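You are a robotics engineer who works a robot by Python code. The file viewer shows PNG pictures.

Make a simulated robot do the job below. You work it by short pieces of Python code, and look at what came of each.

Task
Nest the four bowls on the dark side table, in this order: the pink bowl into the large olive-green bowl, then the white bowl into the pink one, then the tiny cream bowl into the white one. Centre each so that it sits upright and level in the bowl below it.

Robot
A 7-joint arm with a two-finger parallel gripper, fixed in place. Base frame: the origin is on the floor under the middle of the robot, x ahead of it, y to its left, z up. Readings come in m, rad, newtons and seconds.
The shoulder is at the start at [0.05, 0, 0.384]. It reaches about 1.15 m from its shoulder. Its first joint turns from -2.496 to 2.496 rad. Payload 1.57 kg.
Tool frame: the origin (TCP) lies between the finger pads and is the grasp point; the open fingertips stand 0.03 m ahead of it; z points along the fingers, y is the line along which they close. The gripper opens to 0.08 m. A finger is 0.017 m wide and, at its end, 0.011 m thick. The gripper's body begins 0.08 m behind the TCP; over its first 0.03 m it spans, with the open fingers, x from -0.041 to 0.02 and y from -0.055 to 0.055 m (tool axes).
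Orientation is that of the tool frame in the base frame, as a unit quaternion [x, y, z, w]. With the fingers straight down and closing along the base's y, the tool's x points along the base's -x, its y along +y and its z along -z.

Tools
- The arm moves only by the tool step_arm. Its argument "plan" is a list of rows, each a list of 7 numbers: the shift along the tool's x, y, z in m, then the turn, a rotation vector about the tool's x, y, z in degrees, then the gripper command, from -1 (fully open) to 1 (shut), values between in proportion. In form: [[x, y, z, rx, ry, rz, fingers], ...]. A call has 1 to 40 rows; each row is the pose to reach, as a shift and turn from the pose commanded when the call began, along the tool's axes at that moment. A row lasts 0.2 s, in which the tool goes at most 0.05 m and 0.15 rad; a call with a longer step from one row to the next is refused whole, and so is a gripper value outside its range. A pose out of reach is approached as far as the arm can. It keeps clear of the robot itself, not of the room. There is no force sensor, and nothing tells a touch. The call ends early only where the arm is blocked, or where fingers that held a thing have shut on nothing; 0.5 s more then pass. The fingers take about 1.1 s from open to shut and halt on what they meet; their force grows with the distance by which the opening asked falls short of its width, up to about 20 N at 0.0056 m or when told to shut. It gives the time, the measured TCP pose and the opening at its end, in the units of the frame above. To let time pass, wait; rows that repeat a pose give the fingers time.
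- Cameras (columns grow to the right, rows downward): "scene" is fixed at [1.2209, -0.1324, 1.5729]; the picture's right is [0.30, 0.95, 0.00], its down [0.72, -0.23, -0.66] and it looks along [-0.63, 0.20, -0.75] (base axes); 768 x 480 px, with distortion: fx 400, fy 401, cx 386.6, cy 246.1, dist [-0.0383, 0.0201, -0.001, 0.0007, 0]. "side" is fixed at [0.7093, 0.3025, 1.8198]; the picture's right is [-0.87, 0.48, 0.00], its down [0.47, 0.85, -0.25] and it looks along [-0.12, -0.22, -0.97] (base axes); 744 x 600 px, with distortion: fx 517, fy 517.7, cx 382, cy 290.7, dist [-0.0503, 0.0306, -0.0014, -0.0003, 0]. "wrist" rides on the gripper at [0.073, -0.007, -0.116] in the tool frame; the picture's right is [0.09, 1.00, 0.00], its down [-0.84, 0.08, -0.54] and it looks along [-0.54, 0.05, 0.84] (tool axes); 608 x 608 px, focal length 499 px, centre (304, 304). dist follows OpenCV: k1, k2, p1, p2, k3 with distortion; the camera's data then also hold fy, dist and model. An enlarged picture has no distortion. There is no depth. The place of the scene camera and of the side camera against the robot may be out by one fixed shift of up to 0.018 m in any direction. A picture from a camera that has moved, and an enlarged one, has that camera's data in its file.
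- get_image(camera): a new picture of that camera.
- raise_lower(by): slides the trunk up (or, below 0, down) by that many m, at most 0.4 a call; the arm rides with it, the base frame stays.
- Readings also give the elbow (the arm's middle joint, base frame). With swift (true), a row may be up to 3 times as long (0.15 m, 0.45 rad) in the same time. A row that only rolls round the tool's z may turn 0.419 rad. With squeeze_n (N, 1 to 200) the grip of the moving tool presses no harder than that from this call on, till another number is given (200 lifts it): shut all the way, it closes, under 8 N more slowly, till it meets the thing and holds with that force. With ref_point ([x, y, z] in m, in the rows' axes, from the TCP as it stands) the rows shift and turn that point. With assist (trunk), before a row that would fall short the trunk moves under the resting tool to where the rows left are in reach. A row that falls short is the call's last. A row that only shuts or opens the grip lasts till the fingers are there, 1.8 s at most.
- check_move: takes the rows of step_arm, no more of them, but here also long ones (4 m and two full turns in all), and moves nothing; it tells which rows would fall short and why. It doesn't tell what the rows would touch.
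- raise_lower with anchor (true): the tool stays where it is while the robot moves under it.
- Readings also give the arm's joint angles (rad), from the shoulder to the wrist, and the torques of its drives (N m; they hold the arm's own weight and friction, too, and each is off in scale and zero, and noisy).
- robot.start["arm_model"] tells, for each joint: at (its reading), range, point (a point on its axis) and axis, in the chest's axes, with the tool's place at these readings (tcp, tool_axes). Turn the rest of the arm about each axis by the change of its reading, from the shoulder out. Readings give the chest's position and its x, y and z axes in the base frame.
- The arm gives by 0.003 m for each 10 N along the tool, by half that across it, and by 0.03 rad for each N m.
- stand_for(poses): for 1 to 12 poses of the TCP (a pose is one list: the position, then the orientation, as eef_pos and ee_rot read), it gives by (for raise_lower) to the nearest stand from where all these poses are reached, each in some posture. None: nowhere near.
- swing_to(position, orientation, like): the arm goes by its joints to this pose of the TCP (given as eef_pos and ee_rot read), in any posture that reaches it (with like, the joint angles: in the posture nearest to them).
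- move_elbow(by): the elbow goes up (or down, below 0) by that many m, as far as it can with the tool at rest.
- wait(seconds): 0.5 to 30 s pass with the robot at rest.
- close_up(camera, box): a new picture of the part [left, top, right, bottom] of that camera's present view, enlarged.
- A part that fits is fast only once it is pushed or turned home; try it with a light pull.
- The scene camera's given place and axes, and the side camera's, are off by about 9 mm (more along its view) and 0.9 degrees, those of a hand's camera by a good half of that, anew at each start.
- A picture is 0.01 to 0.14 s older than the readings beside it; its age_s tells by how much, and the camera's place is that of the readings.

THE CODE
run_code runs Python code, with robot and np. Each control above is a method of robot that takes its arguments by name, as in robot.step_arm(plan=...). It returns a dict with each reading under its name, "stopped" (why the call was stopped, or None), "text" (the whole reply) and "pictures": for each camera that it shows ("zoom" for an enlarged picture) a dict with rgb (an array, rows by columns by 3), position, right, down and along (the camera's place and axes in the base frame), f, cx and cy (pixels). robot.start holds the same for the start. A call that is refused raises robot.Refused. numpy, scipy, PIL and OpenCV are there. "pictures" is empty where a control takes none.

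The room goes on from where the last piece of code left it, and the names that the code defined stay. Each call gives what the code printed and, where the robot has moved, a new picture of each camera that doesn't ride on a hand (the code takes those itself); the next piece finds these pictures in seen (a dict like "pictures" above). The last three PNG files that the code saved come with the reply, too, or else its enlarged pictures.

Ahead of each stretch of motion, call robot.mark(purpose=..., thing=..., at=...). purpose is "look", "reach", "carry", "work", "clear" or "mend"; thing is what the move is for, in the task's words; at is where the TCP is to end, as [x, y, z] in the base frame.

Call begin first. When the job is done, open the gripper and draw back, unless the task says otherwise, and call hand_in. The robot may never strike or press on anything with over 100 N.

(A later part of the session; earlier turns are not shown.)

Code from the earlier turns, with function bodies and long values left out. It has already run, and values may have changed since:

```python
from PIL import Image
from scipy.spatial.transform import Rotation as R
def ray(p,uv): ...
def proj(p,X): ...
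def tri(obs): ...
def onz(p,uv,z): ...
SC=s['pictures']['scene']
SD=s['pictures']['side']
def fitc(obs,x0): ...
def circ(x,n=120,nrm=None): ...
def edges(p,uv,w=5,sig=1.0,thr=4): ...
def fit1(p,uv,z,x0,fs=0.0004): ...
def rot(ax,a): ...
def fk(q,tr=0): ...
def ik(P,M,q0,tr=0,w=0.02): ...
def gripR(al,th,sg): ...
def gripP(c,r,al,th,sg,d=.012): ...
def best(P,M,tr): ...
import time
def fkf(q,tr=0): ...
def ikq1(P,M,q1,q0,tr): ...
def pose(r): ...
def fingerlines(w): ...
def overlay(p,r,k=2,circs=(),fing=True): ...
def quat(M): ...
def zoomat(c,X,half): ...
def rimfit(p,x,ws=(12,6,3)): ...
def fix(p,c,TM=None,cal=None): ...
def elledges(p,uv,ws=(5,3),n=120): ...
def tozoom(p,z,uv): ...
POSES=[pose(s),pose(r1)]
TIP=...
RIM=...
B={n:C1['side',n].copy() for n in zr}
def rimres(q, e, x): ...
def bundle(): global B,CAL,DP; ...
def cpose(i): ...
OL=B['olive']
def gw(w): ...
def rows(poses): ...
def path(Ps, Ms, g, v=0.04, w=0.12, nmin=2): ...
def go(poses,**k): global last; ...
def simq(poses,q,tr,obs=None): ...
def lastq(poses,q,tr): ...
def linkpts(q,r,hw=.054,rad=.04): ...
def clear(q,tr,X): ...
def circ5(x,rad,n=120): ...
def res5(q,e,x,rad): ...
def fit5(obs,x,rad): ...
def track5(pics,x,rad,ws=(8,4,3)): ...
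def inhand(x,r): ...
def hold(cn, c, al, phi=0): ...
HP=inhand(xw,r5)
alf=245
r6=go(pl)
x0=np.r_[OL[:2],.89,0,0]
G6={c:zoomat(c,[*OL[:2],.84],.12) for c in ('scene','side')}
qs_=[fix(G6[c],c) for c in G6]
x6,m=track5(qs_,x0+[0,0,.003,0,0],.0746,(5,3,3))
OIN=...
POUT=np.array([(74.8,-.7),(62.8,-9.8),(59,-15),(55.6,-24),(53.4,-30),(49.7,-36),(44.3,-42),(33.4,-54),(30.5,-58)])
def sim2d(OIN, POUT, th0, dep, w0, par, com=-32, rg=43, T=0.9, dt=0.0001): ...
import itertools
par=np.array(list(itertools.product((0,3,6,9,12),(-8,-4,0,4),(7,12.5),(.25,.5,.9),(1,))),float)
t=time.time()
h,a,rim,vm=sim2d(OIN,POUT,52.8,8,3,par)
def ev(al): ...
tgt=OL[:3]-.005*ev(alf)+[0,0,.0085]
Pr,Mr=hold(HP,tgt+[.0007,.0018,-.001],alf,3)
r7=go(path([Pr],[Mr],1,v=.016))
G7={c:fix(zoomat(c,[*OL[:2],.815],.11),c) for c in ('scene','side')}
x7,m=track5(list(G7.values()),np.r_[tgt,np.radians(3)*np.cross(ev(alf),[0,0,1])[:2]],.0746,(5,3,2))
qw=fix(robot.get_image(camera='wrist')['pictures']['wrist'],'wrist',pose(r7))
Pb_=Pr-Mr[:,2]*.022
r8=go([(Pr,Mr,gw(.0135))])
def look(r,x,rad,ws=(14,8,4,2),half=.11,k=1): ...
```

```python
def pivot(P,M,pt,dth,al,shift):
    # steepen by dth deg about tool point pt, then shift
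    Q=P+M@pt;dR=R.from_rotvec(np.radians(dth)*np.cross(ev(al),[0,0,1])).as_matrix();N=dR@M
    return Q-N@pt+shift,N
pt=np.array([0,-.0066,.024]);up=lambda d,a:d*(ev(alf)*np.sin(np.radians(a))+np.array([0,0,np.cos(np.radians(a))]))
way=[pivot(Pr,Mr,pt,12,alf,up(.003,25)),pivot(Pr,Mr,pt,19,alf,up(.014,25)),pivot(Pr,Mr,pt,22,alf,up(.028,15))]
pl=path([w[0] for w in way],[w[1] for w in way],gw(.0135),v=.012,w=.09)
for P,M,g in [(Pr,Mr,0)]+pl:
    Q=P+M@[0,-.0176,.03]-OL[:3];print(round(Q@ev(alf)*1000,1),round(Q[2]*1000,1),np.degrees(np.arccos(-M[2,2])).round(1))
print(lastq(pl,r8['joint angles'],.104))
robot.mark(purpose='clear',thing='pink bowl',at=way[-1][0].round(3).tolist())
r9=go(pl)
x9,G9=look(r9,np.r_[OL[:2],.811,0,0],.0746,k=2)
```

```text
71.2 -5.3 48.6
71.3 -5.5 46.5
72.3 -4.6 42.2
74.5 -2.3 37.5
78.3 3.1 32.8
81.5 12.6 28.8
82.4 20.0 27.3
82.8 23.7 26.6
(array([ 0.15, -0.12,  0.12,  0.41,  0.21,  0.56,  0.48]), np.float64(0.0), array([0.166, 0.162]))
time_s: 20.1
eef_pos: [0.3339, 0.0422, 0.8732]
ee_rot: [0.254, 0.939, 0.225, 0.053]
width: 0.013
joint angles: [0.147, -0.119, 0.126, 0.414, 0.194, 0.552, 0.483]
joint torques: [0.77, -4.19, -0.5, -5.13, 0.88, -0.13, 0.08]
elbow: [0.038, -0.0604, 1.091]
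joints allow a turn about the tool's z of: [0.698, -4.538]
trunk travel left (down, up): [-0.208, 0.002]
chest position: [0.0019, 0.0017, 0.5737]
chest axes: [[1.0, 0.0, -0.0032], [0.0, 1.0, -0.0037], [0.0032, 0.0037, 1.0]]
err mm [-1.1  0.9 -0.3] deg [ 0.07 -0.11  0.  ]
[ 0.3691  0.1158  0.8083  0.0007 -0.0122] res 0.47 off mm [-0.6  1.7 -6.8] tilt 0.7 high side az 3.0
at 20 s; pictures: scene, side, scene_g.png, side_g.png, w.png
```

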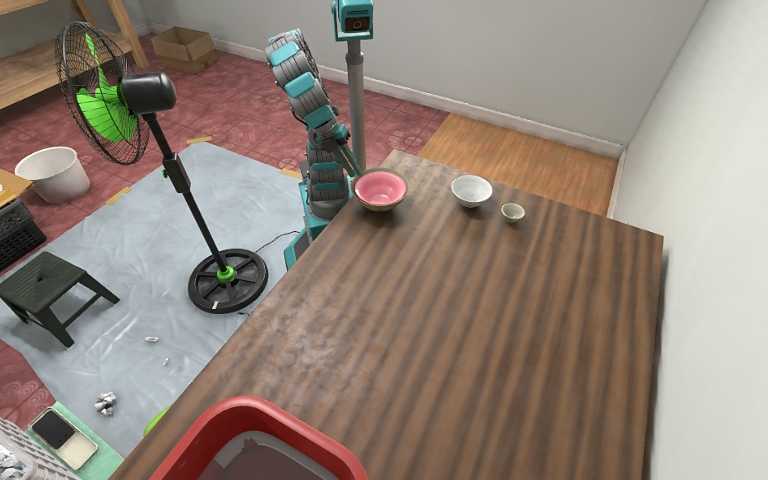

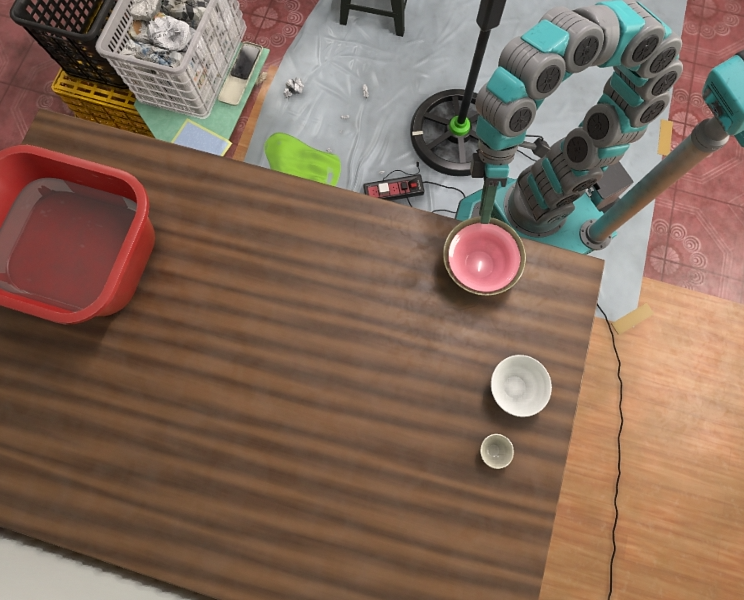

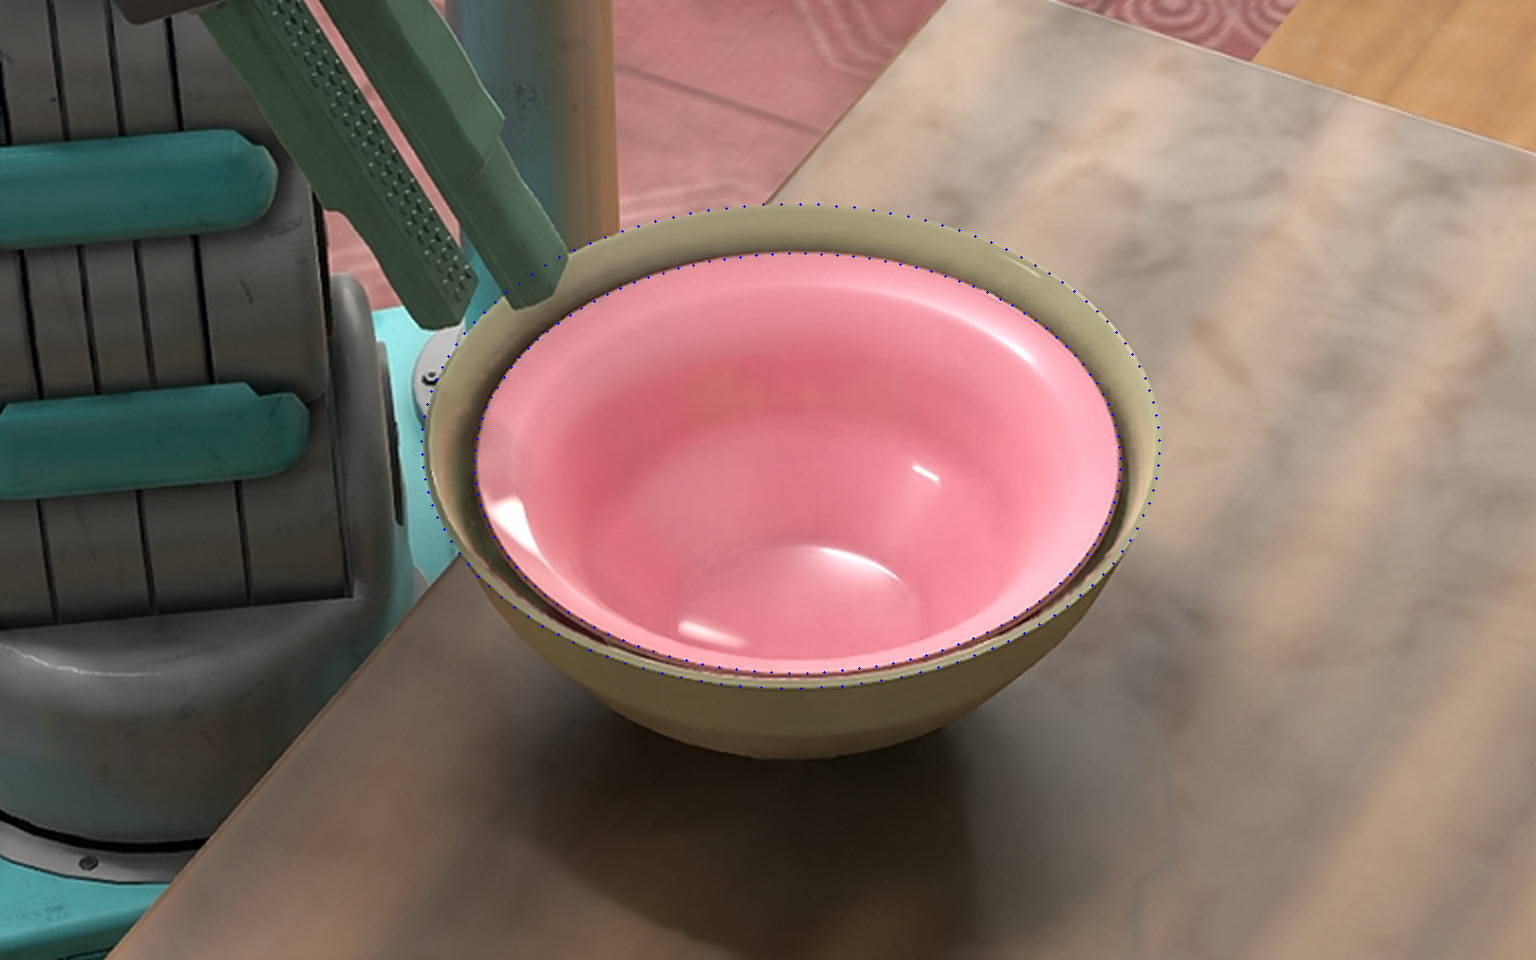

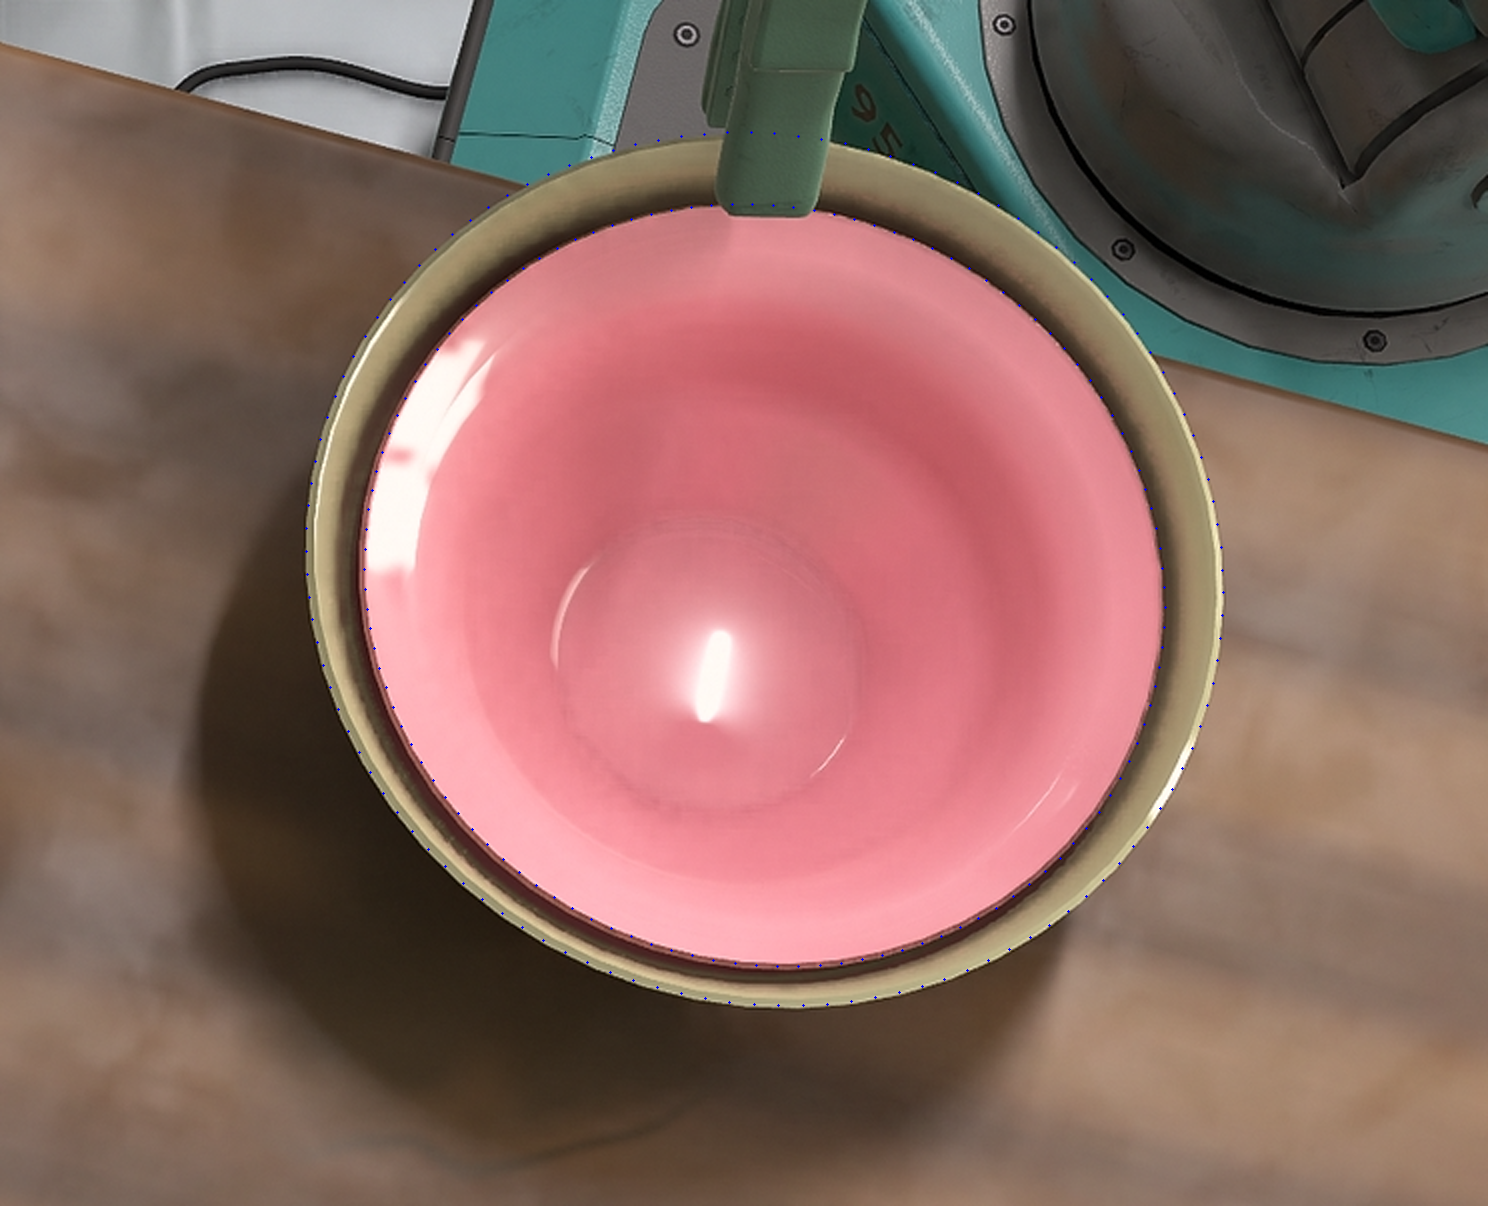

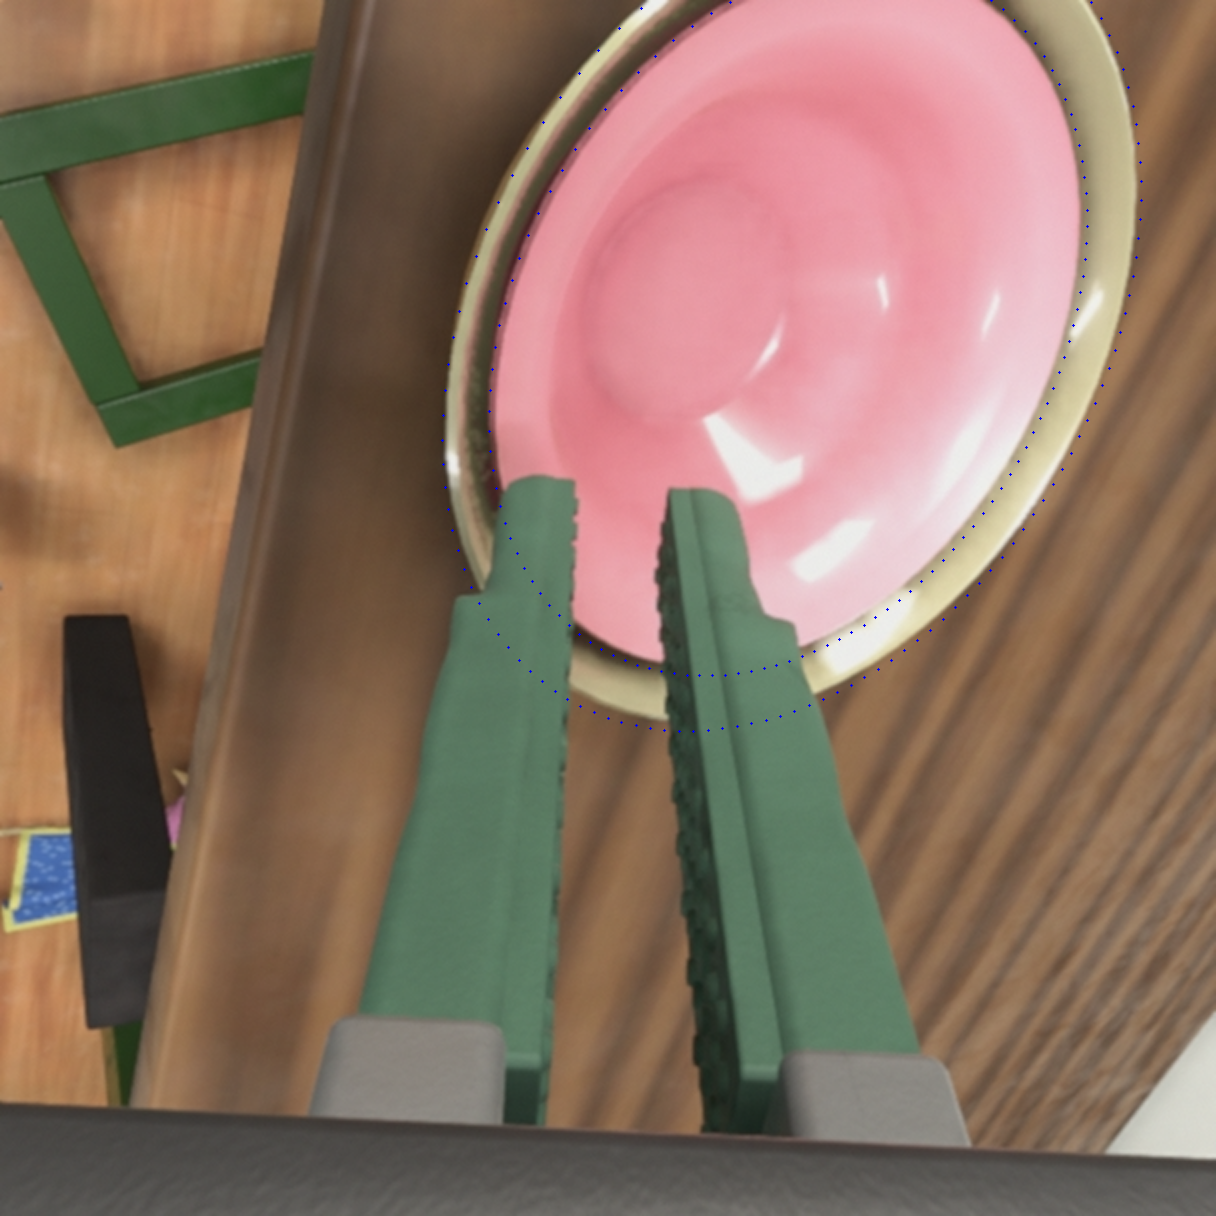

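```python
def remeasure(n,ws=(8,4,3)):
    o=[]
    for c in ('scene','side'):
        x,e=rimfit(fix(zoomat(c,B[n][:3],B[n][3]*1.4),c),B[n],ws);print(n,c,x.round(4),len(e));o.append(x)
    return np.mean(o,0)
WH=remeasure('white');CR=remeasure('cream');remeasure('olive',(4,3))
alw=240
Pg,Mg=gripP(WH,.0585,alw,19,-1,d=.009)
M1=gripR(243,23,-1)[0]
pl=path([[.345,.09,.895],[.385,.24,.893],Pg-Mg[:,2]*.035],[M1,Mg,Mg],gw(.03),v=.04)
print(lastq(pl+[(Pg,Mg,0)],r9['joint angles'],.104))
assert np.linalg.norm(WH[:2]-B['white'][:2])<.002
robot.mark(purpose='reach',thing='white bowl',at=Pg.round(3).tolist())
r10=go(pl)
qw=fix(robot.get_image(camera='wrist')['pictures']['wrist'],'wrist',pose(r10))
Image.fromarray(overlay(qw,r10,2,[circ(WH),circ(CR)])).save('w.png')
G10={c:fix(zoomat(c,WH[:3]+.02*ev(alw),.08),c) for c in ('scene','side')}
for c in G10: Image.fromarray(overlay(G10[c],r10,2,[circ(WH)])).save(c+'_g.png')
```

```text
white scene [0.4419 0.3753 0.8006 0.0599] 120
white side [0.4419 0.3753 0.8006 0.0599] 120
cream scene [0.5457 0.4607 0.7808 0.0325] 120
cream side [0.5457 0.4605 0.7808 0.0325] 120
olive scene [0.37   0.1142 0.8151 0.0845] 100
olive side [0.37   0.1144 0.8151 0.0848] 98
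(array([-0.25, -0.  , -0.23,  0.33,  0.68,  0.51,  0.9 ]), np.float64(0.0), array([0.132, 0.146]))
time_s: 22.5
eef_pos: [0.403, 0.3088, 0.8527]
ee_rot: [0.255, 0.953, 0.158, 0.042]
width: 0.0299
joint angles: [-0.272, 0.0, -0.187, 0.314, 0.593, 0.531, 0.946]
joint torques: [0.08, -9.07, 5.2, -5.38, 0.45, 0.1, 0.05]
elbow: [0.1404, 0.1302, 1.0795]
joints allow a turn about the tool's z of: [0.698, -4.538]
trunk travel left (down, up): [-0.208, 0.002]
chest position: [0.0021, 0.0024, 0.5748]
chest axes: [[1.0, 0.0, -0.0039], [0.0, 1.0, -0.0046], [0.0039, 0.0046, 1.0]]
err mm [-0.5 -0.  -0.9] deg [-0.14  0.12  0.04]
at 22 s; pictures: scene, side, w.png, scene_g.png, side_g.png
```

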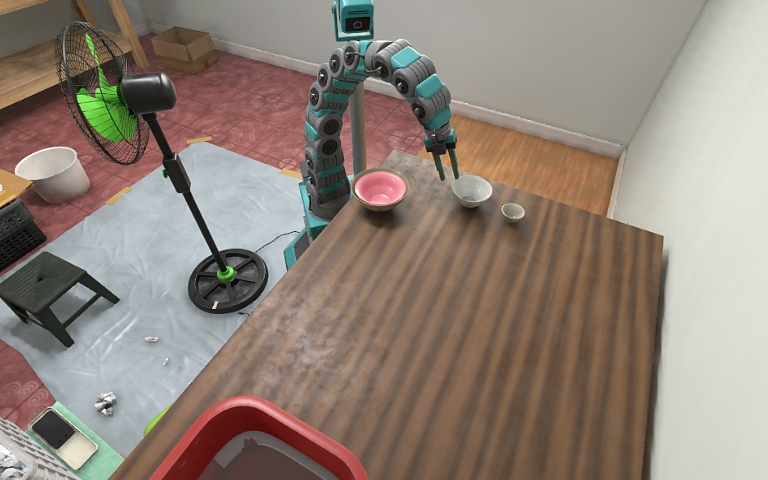

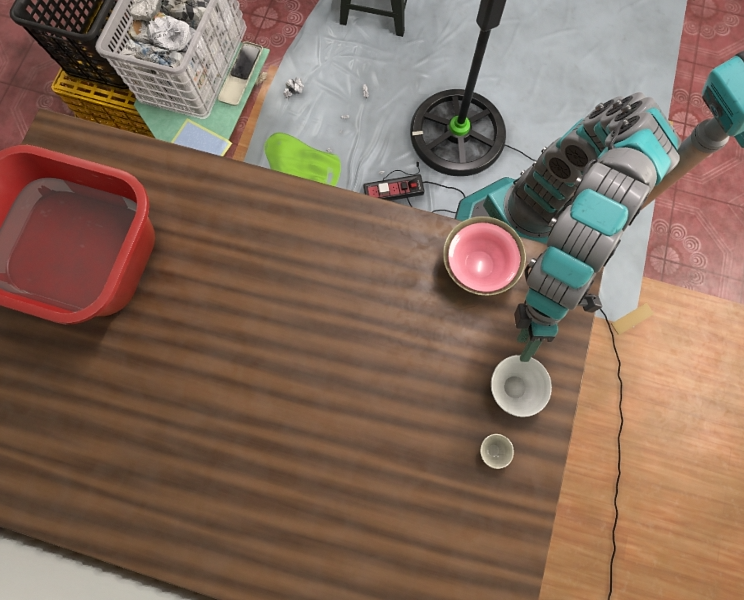

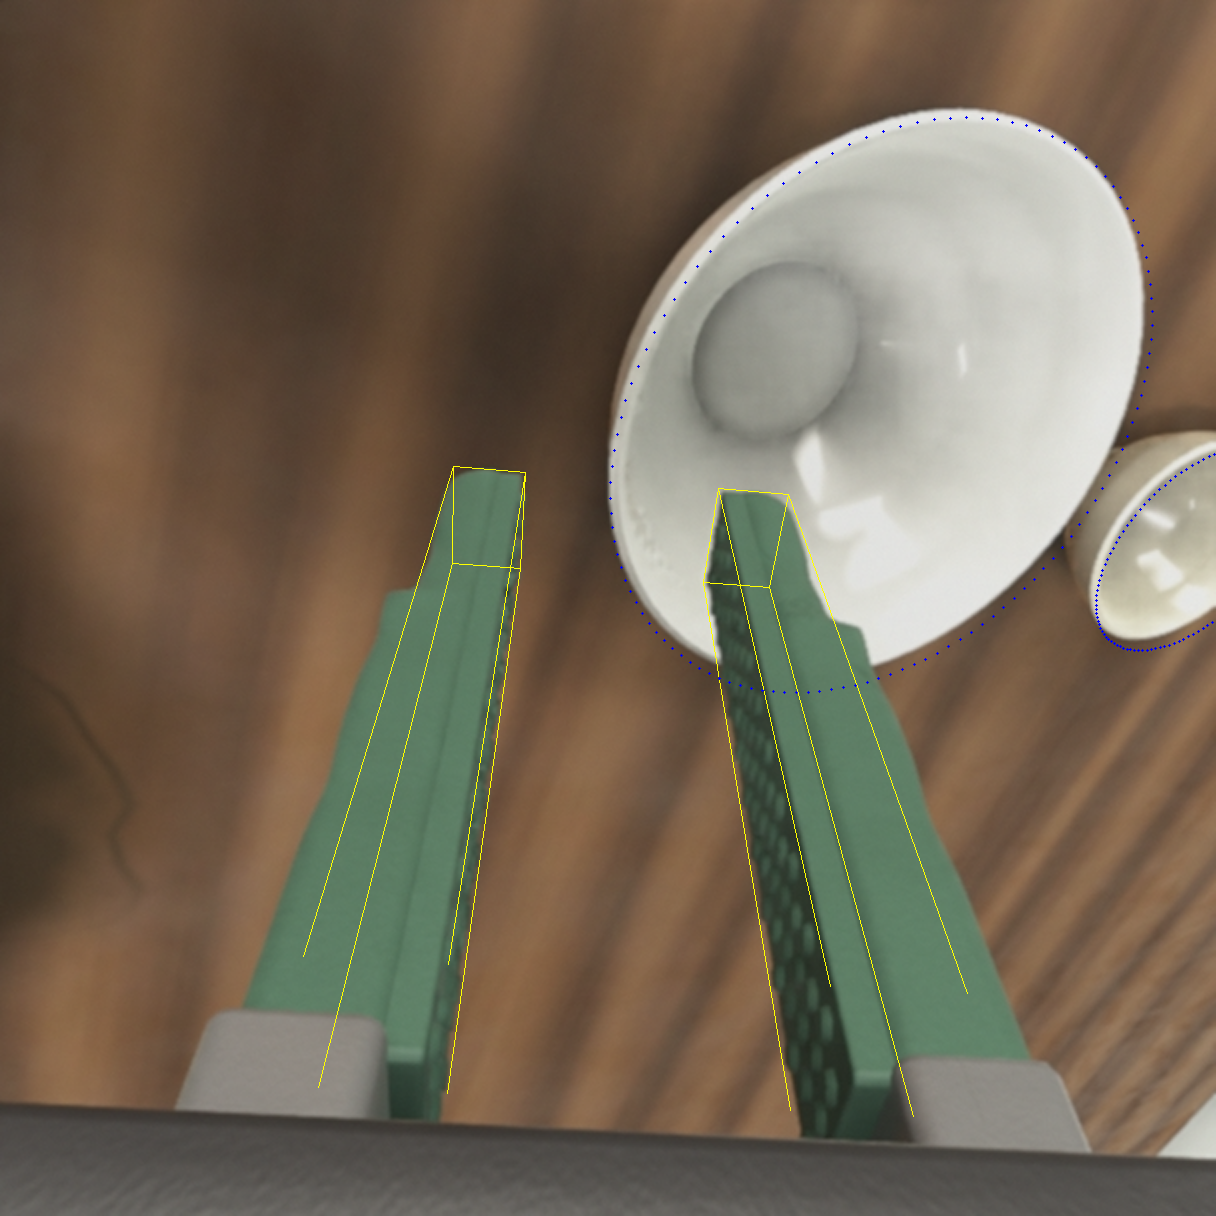

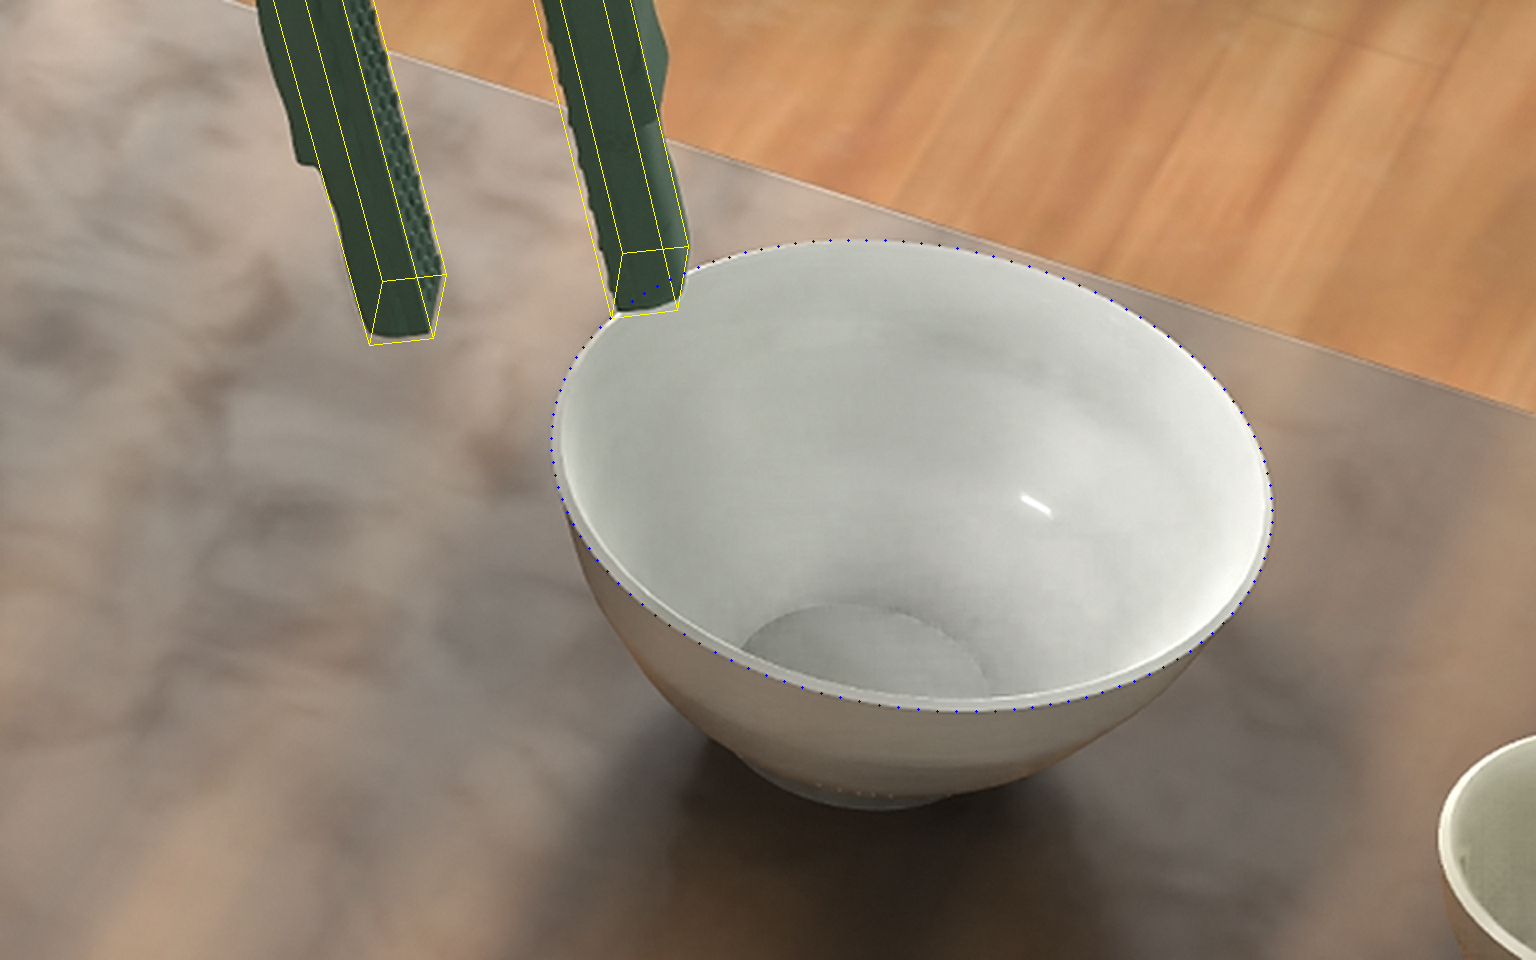

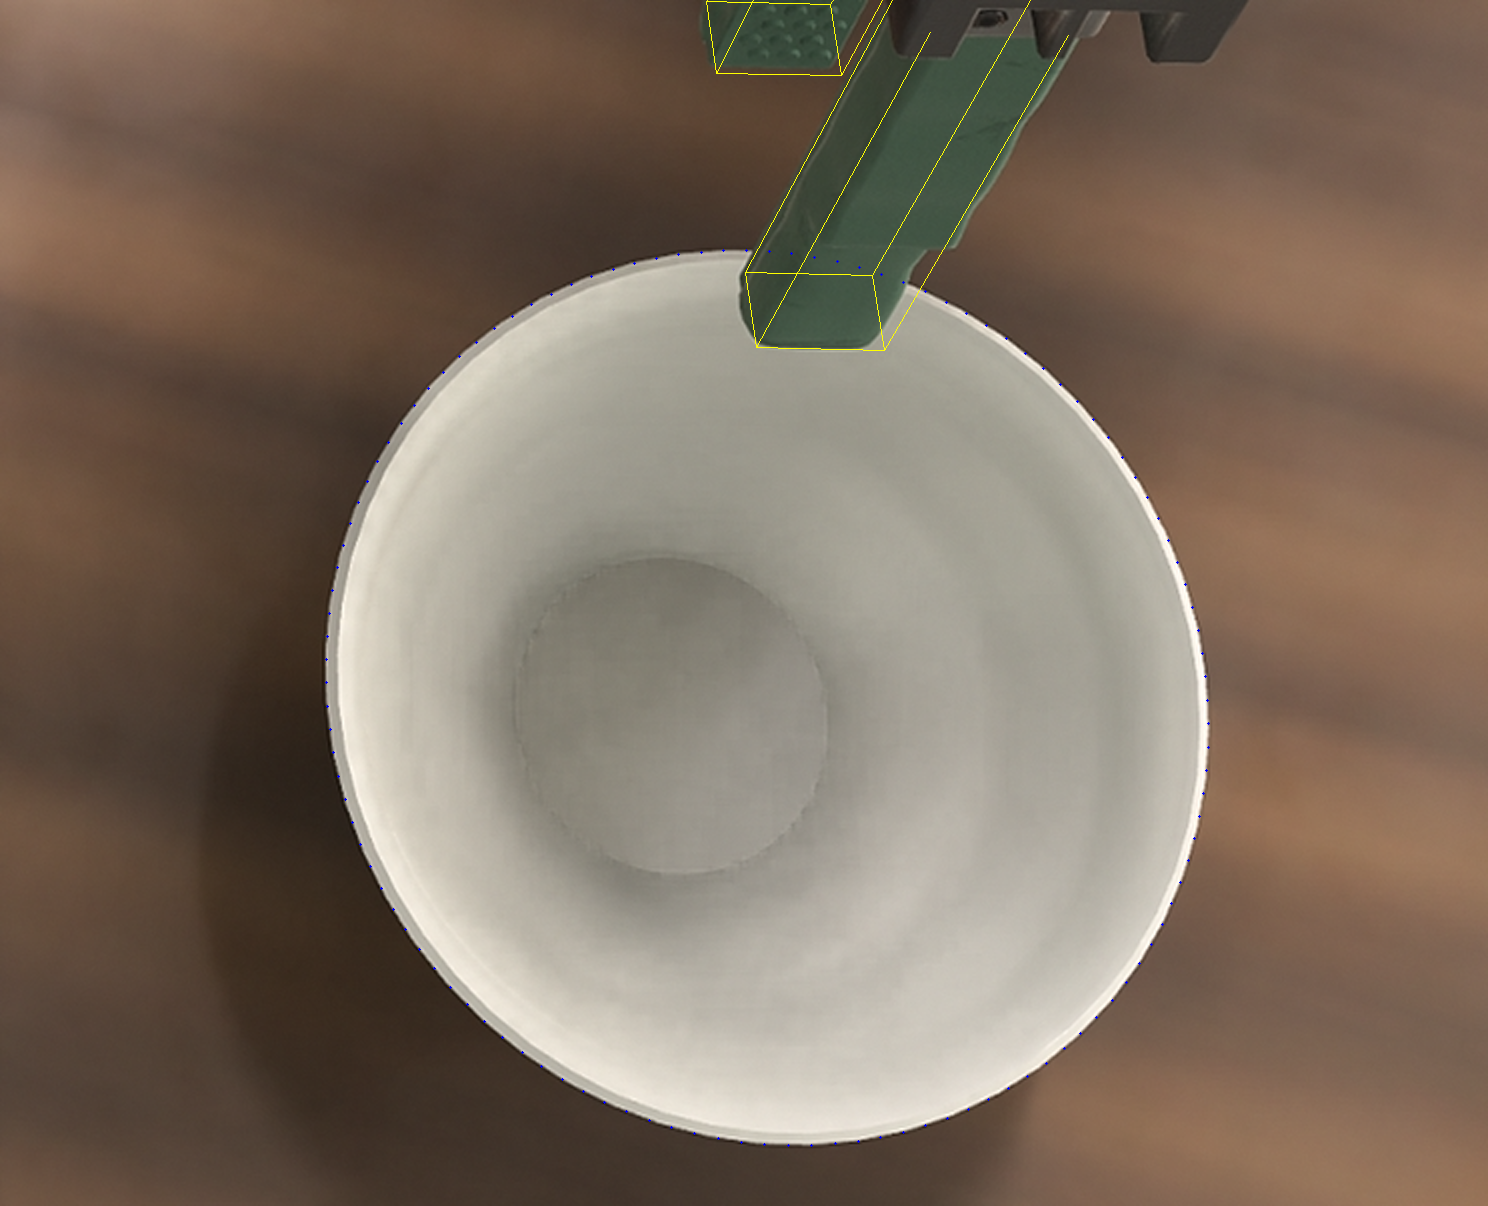

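```python
POSES.append(pose(r10));i10=len(POSES)-1
Wraw=robot.get_image(camera='wrist')['pictures']['wrist']
xw,m=track5([qw],np.r_[WH[:3],0,0],WH[3],(8,4,2));print(xw,m,((xw[:3]-WH[:3])@Mg*1000).round(1))
e=edges(qw,proj(qw,circ5(xw,WH[3])),2);e=e[abs(res5(qw,e,xw,WH[3]))<.7]
RIM.append(('wrist',Wraw,i10,'white',e))
raw=lambda p,c:{**p,**{k:{'scene':SC,'side':SD}[c][k] for k in ('position','right','down','along')}}
TIP+=[('scene',raw(G10['scene'],'scene'),i10,(-1,-.015,.03),(430/2,334/2),1),('scene',raw(G10['scene'],'scene'),i10,(-1,.015,.03),(616/2,313/2),1),
('side',raw(G10['side'],'side'),i10,(-1,-.015,.03),(714/2,68/2),1),('side',raw(G10['side'],'side'),i10,(1,-.015,.03),(832/2,69/2),1)]
B0={k:v.copy() for k,v in B.items()};bundle()
print(((B['white'][:3]-DP[i10,:3]-WH[:3])@Mg*1000).round(1))
```

```text
[ 0.44178527  0.37663988  0.79644233  0.00457835 -0.00201168] 0.23946324140950476 [ 0.8 -0.3  4.3]
cost 21.70084557688961 hw 0.008084356254909534 -0.06748170651952498
{'scene': array([ 0.0033, -0.0013,  0.0021,  0.0033, -0.0081,  0.0102]), 'side': array([0.0087, 0.0011, 0.0002, 0.0044, 0.0016, 0.0016]), 'wrist': array([ 0.0007, -0.0019,  0.0056, -0.0047,  0.0098,  0.0008])}
[[ 0.0001  0.0005  0.0002  0.0001 -0.      0.0001]
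 [-0.001   0.0001 -0.0007  0.0003  0.0007 -0.0003]
 [ 0.0006 -0.0008  0.0003  0.0008 -0.0005  0.0004]]
olive [0.3694 0.1144 0.8138 0.0847]
white [0.4414 0.3754 0.7985 0.0597]
cream [0.5453 0.4605 0.779  0.0325]
pink [ 0.9838 -0.0095  0.8034  0.0746]
pink2 [ 1.0509 -0.0064  0.8034  0.0746]
[ 1.4 -0.5  2.4]
at 22 s; pictures: none, as the robot has not moved
```

```python
WH=B['white'];CR=B['cream'];OL=remeasure('olive',(4,3))
Pg,Mg=gripP(WH,.0583,alw,19,-1,d=.0098)
robot.mark(purpose='reach',thing='white bowl',at=Pg.round(3).tolist())
r11=go(path([Pg],[Mg],gw(.03),v=.016)+[(Pg,Mg,1)])
def held(r,x,rad,half,k=1,ws=(10,5,2)):
    G={c:fix(zoomat(c,x[:3],half),c) for c in ('scene','side')}
    x,m=track5(list(G.values()),np.array(x,float),rad,ws);print('fixed',x.round(4),round(m,2),np.degrees(np.linalg.norm(x[3:])).round(1),np.round(inhand(x,r),4))
    for c in G: Image.fromarray(overlay(G[c],r,k,[circ5(x,rad)])).save(c+'_g.png')
    qw=fix(robot.get_image(camera='wrist')['pictures']['wrist'],'wrist',pose(r))
    xw,m=track5([qw],x,rad,(8,4,2));print('wrist',xw.round(4),round(m,2),np.round(inhand(xw,r),4))
    Image.fromarray(overlay(qw,r,k,[circ5(xw,rad)])).save('w.png')
    return x,xw
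x11,xw11=held(r11,np.r_[WH[:3],0,0],WH[3],.085,2)
```

```text
olive scene [0.3692 0.1147 0.8138 0.0846] 95
olive side [0.3696 0.1147 0.8138 0.0848] 111
time_s: 24.6
eef_pos: [0.4085, 0.3188, 0.819]
ee_rot: [0.255, 0.952, 0.162, 0.044]
width: 0.0057
joint angles: [-0.314, 0.0, -0.199, 0.346, 0.614, 0.49, 0.918]
joint torques: [0.13, -5.51, 3.35, 0.49, -0.03, 2.34, 0.04]
elbow: [0.1439, 0.1422, 1.0682]
joints allow a turn about the tool's z of: [0.524, -4.538]
trunk travel left (down, up): [-0.208, 0.002]
chest position: [0.0021, 0.0023, 0.5749]
chest axes: [[1.0, 0.0, -0.0038], [0.0, 1.0, -0.0046], [0.0038, 0.0046, 1.0]]
err mm [-0.5 -0.4  1.4] deg [ 0.25 -0.22 -0.  ]
fixed [ 0.4404  0.3739  0.799  -0.0015  0.0014] 0.25 0.1 [[-0.      0.0534  0.0399]
 [-0.0016  0.333  -0.9429]]
wrist [ 0.4409  0.374   0.798   0.0022 -0.0069] 0.24 [[-0.0004  0.0535  0.041 ]
 [ 0.0037  0.326  -0.9454]]
at 25 s; pictures: scene, side, scene_g.png, side_g.png, w.png
```

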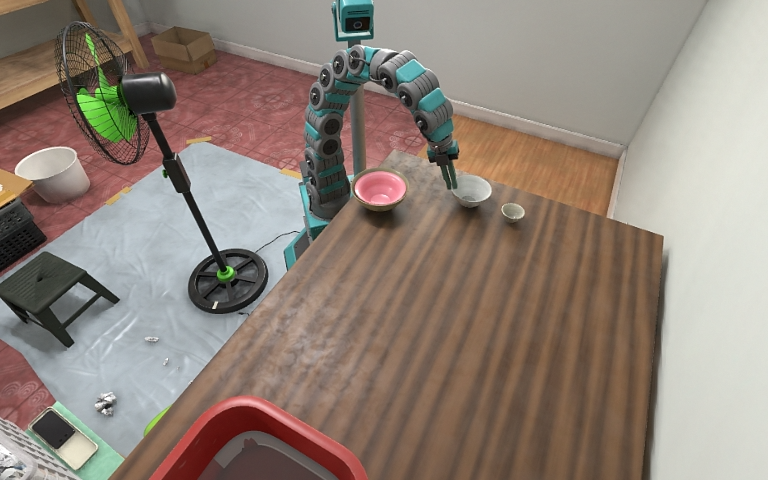

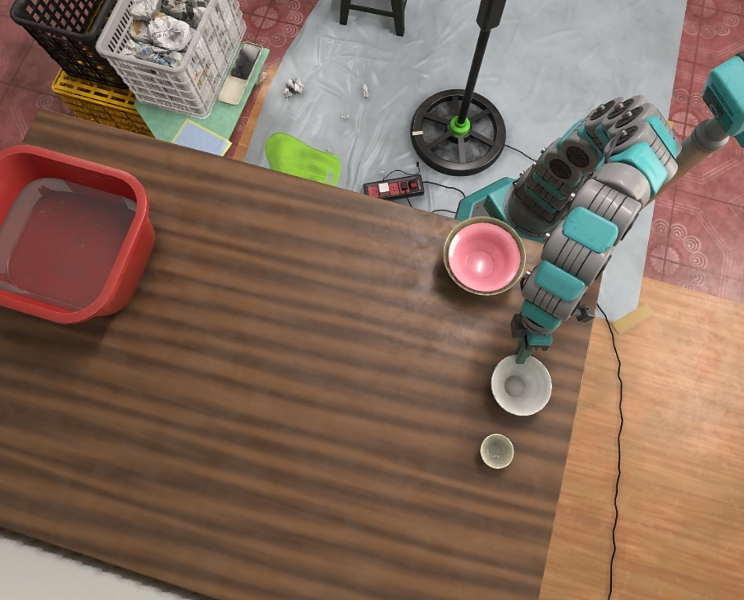

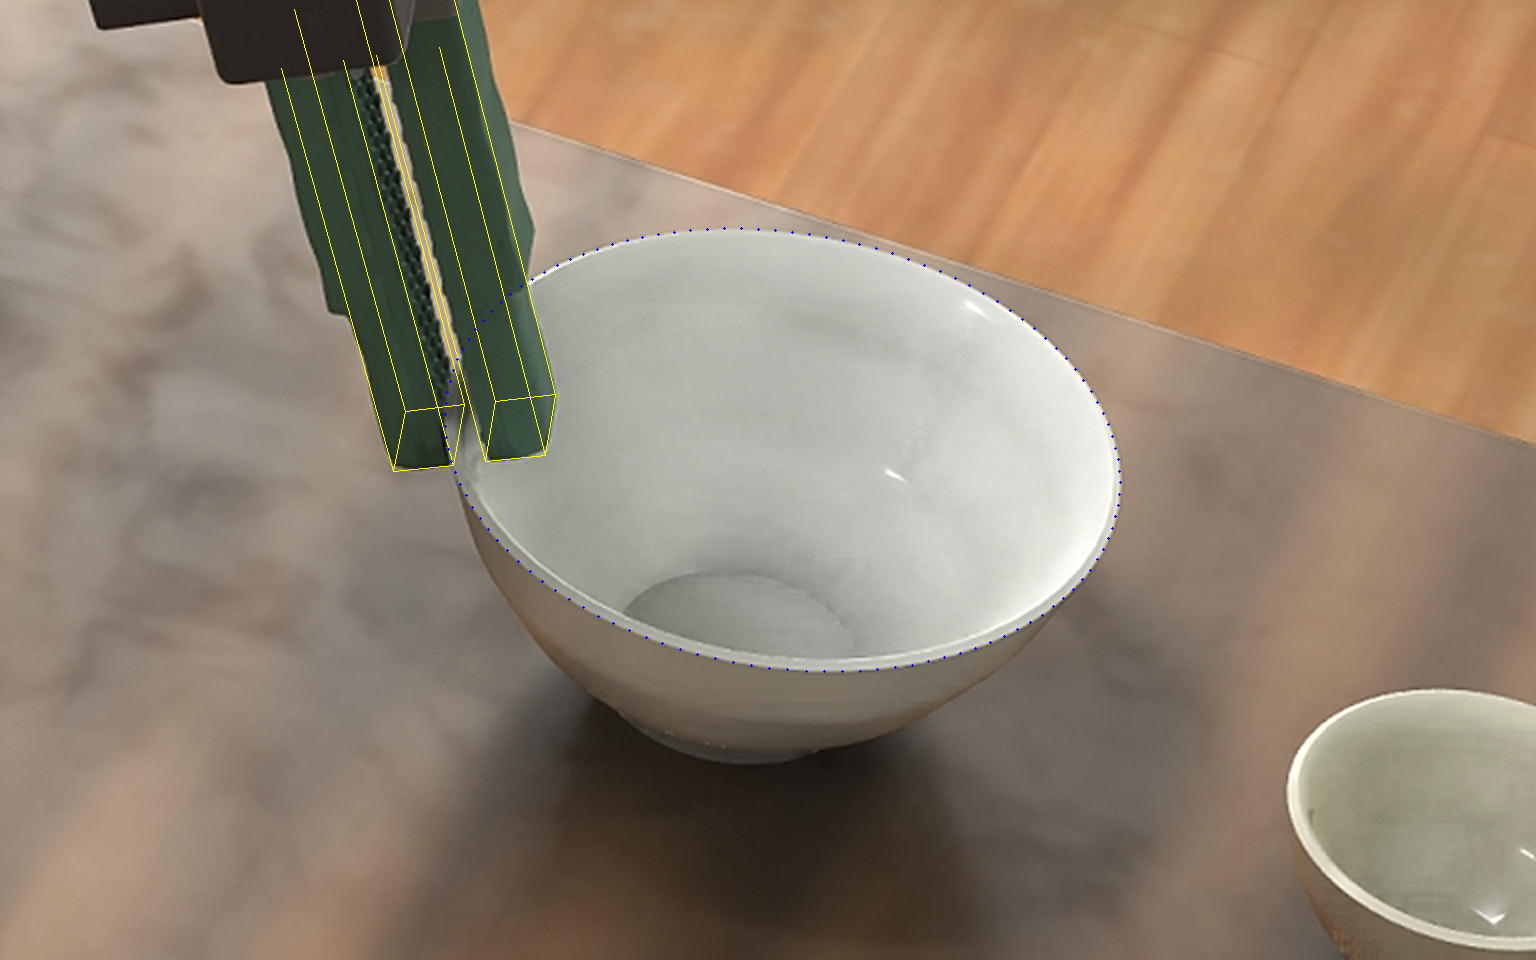

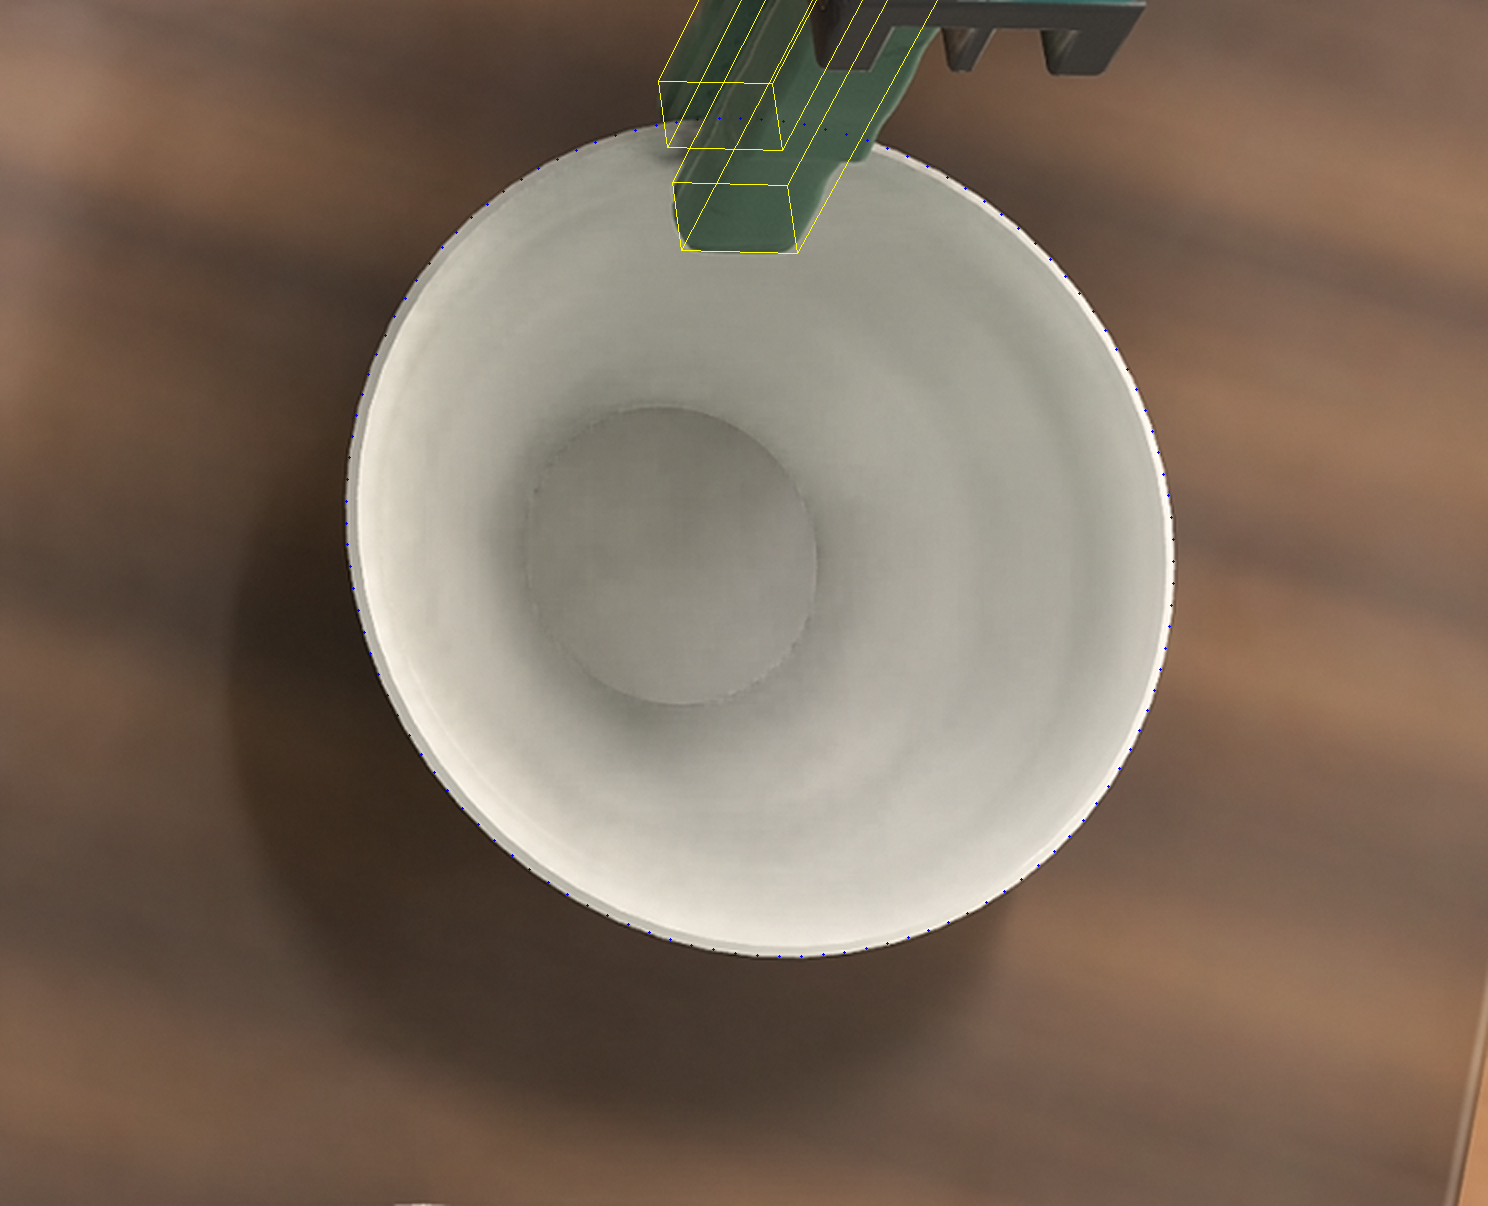

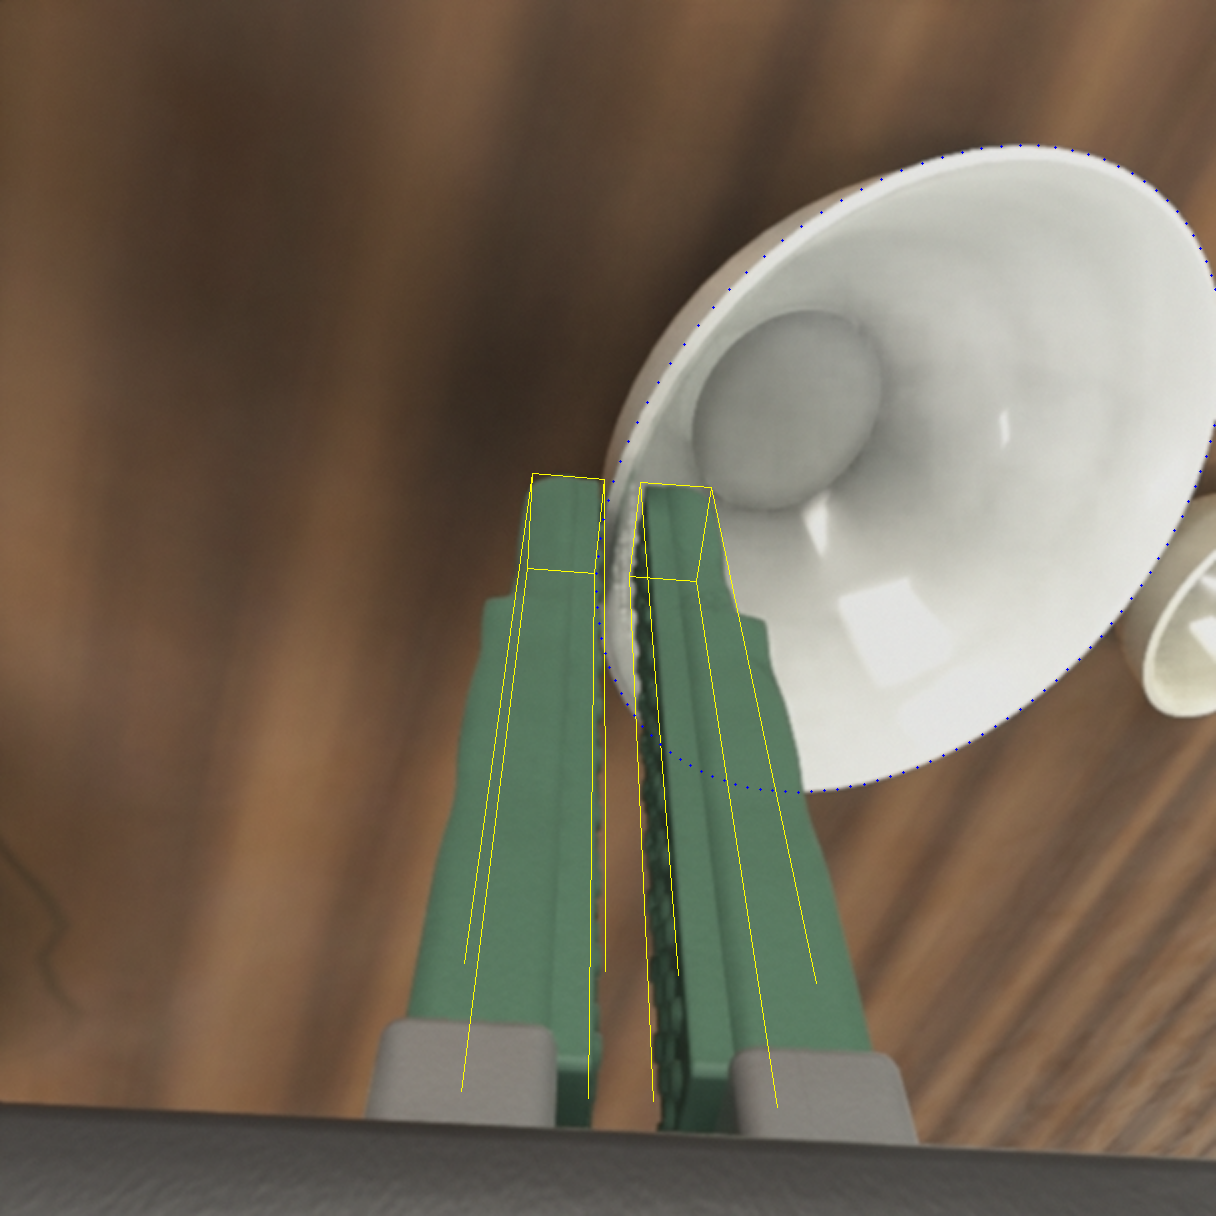

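```python
HW=inhand(xw11,r11)
robot.mark(purpose='carry',thing='white bowl',at=hold(HW,[*OL[:2],.818],245)[0].round(3).tolist())
r12=go(path([Pg+[0,0,.025]],[Mg],1,v=.016))
x12,xw12=held(r12,x11+[0,0,.022,0,0],WH[3],.085,1,(16,8,4,2))
```

```text
time_s: 25.9
eef_pos: [0.4092, 0.3185, 0.8435]
ee_rot: [0.255, 0.953, 0.158, 0.042]
width: 0.0045
joint angles: [-0.284, 0.007, -0.195, 0.316, 0.602, 0.522, 0.953]
joint torques: [0.1, -11.75, 5.6, -7.26, 0.62, -1.01, 0.08]
elbow: [0.1463, 0.1407, 1.0802]
joints allow a turn about the tool's z of: [1.047, -4.538]
trunk travel left (down, up): [-0.208, 0.002]
chest position: [0.0021, 0.0024, 0.5748]
chest axes: [[1.0, 0.0, -0.0039], [0.0, 1.0, -0.0047], [0.0039, 0.0047, 1.0]]
err mm [ 0.2 -0.7  0.9] deg [-0.14  0.12  0.04]
fixed [ 0.4405  0.3733  0.8163 -0.107   0.0574] 0.24 7.0 [[ 0.0002  0.051   0.0461]
 [ 0.0042  0.4348 -0.9005]]
wrist [ 0.4414  0.3739  0.8156 -0.1028  0.052 ] 0.24 [[-0.0002  0.0516  0.047 ]
 [ 0.0068  0.4291 -0.9032]]
at 26 s; pictures: scene, side, scene_g.png, side_g.png, w.png
```

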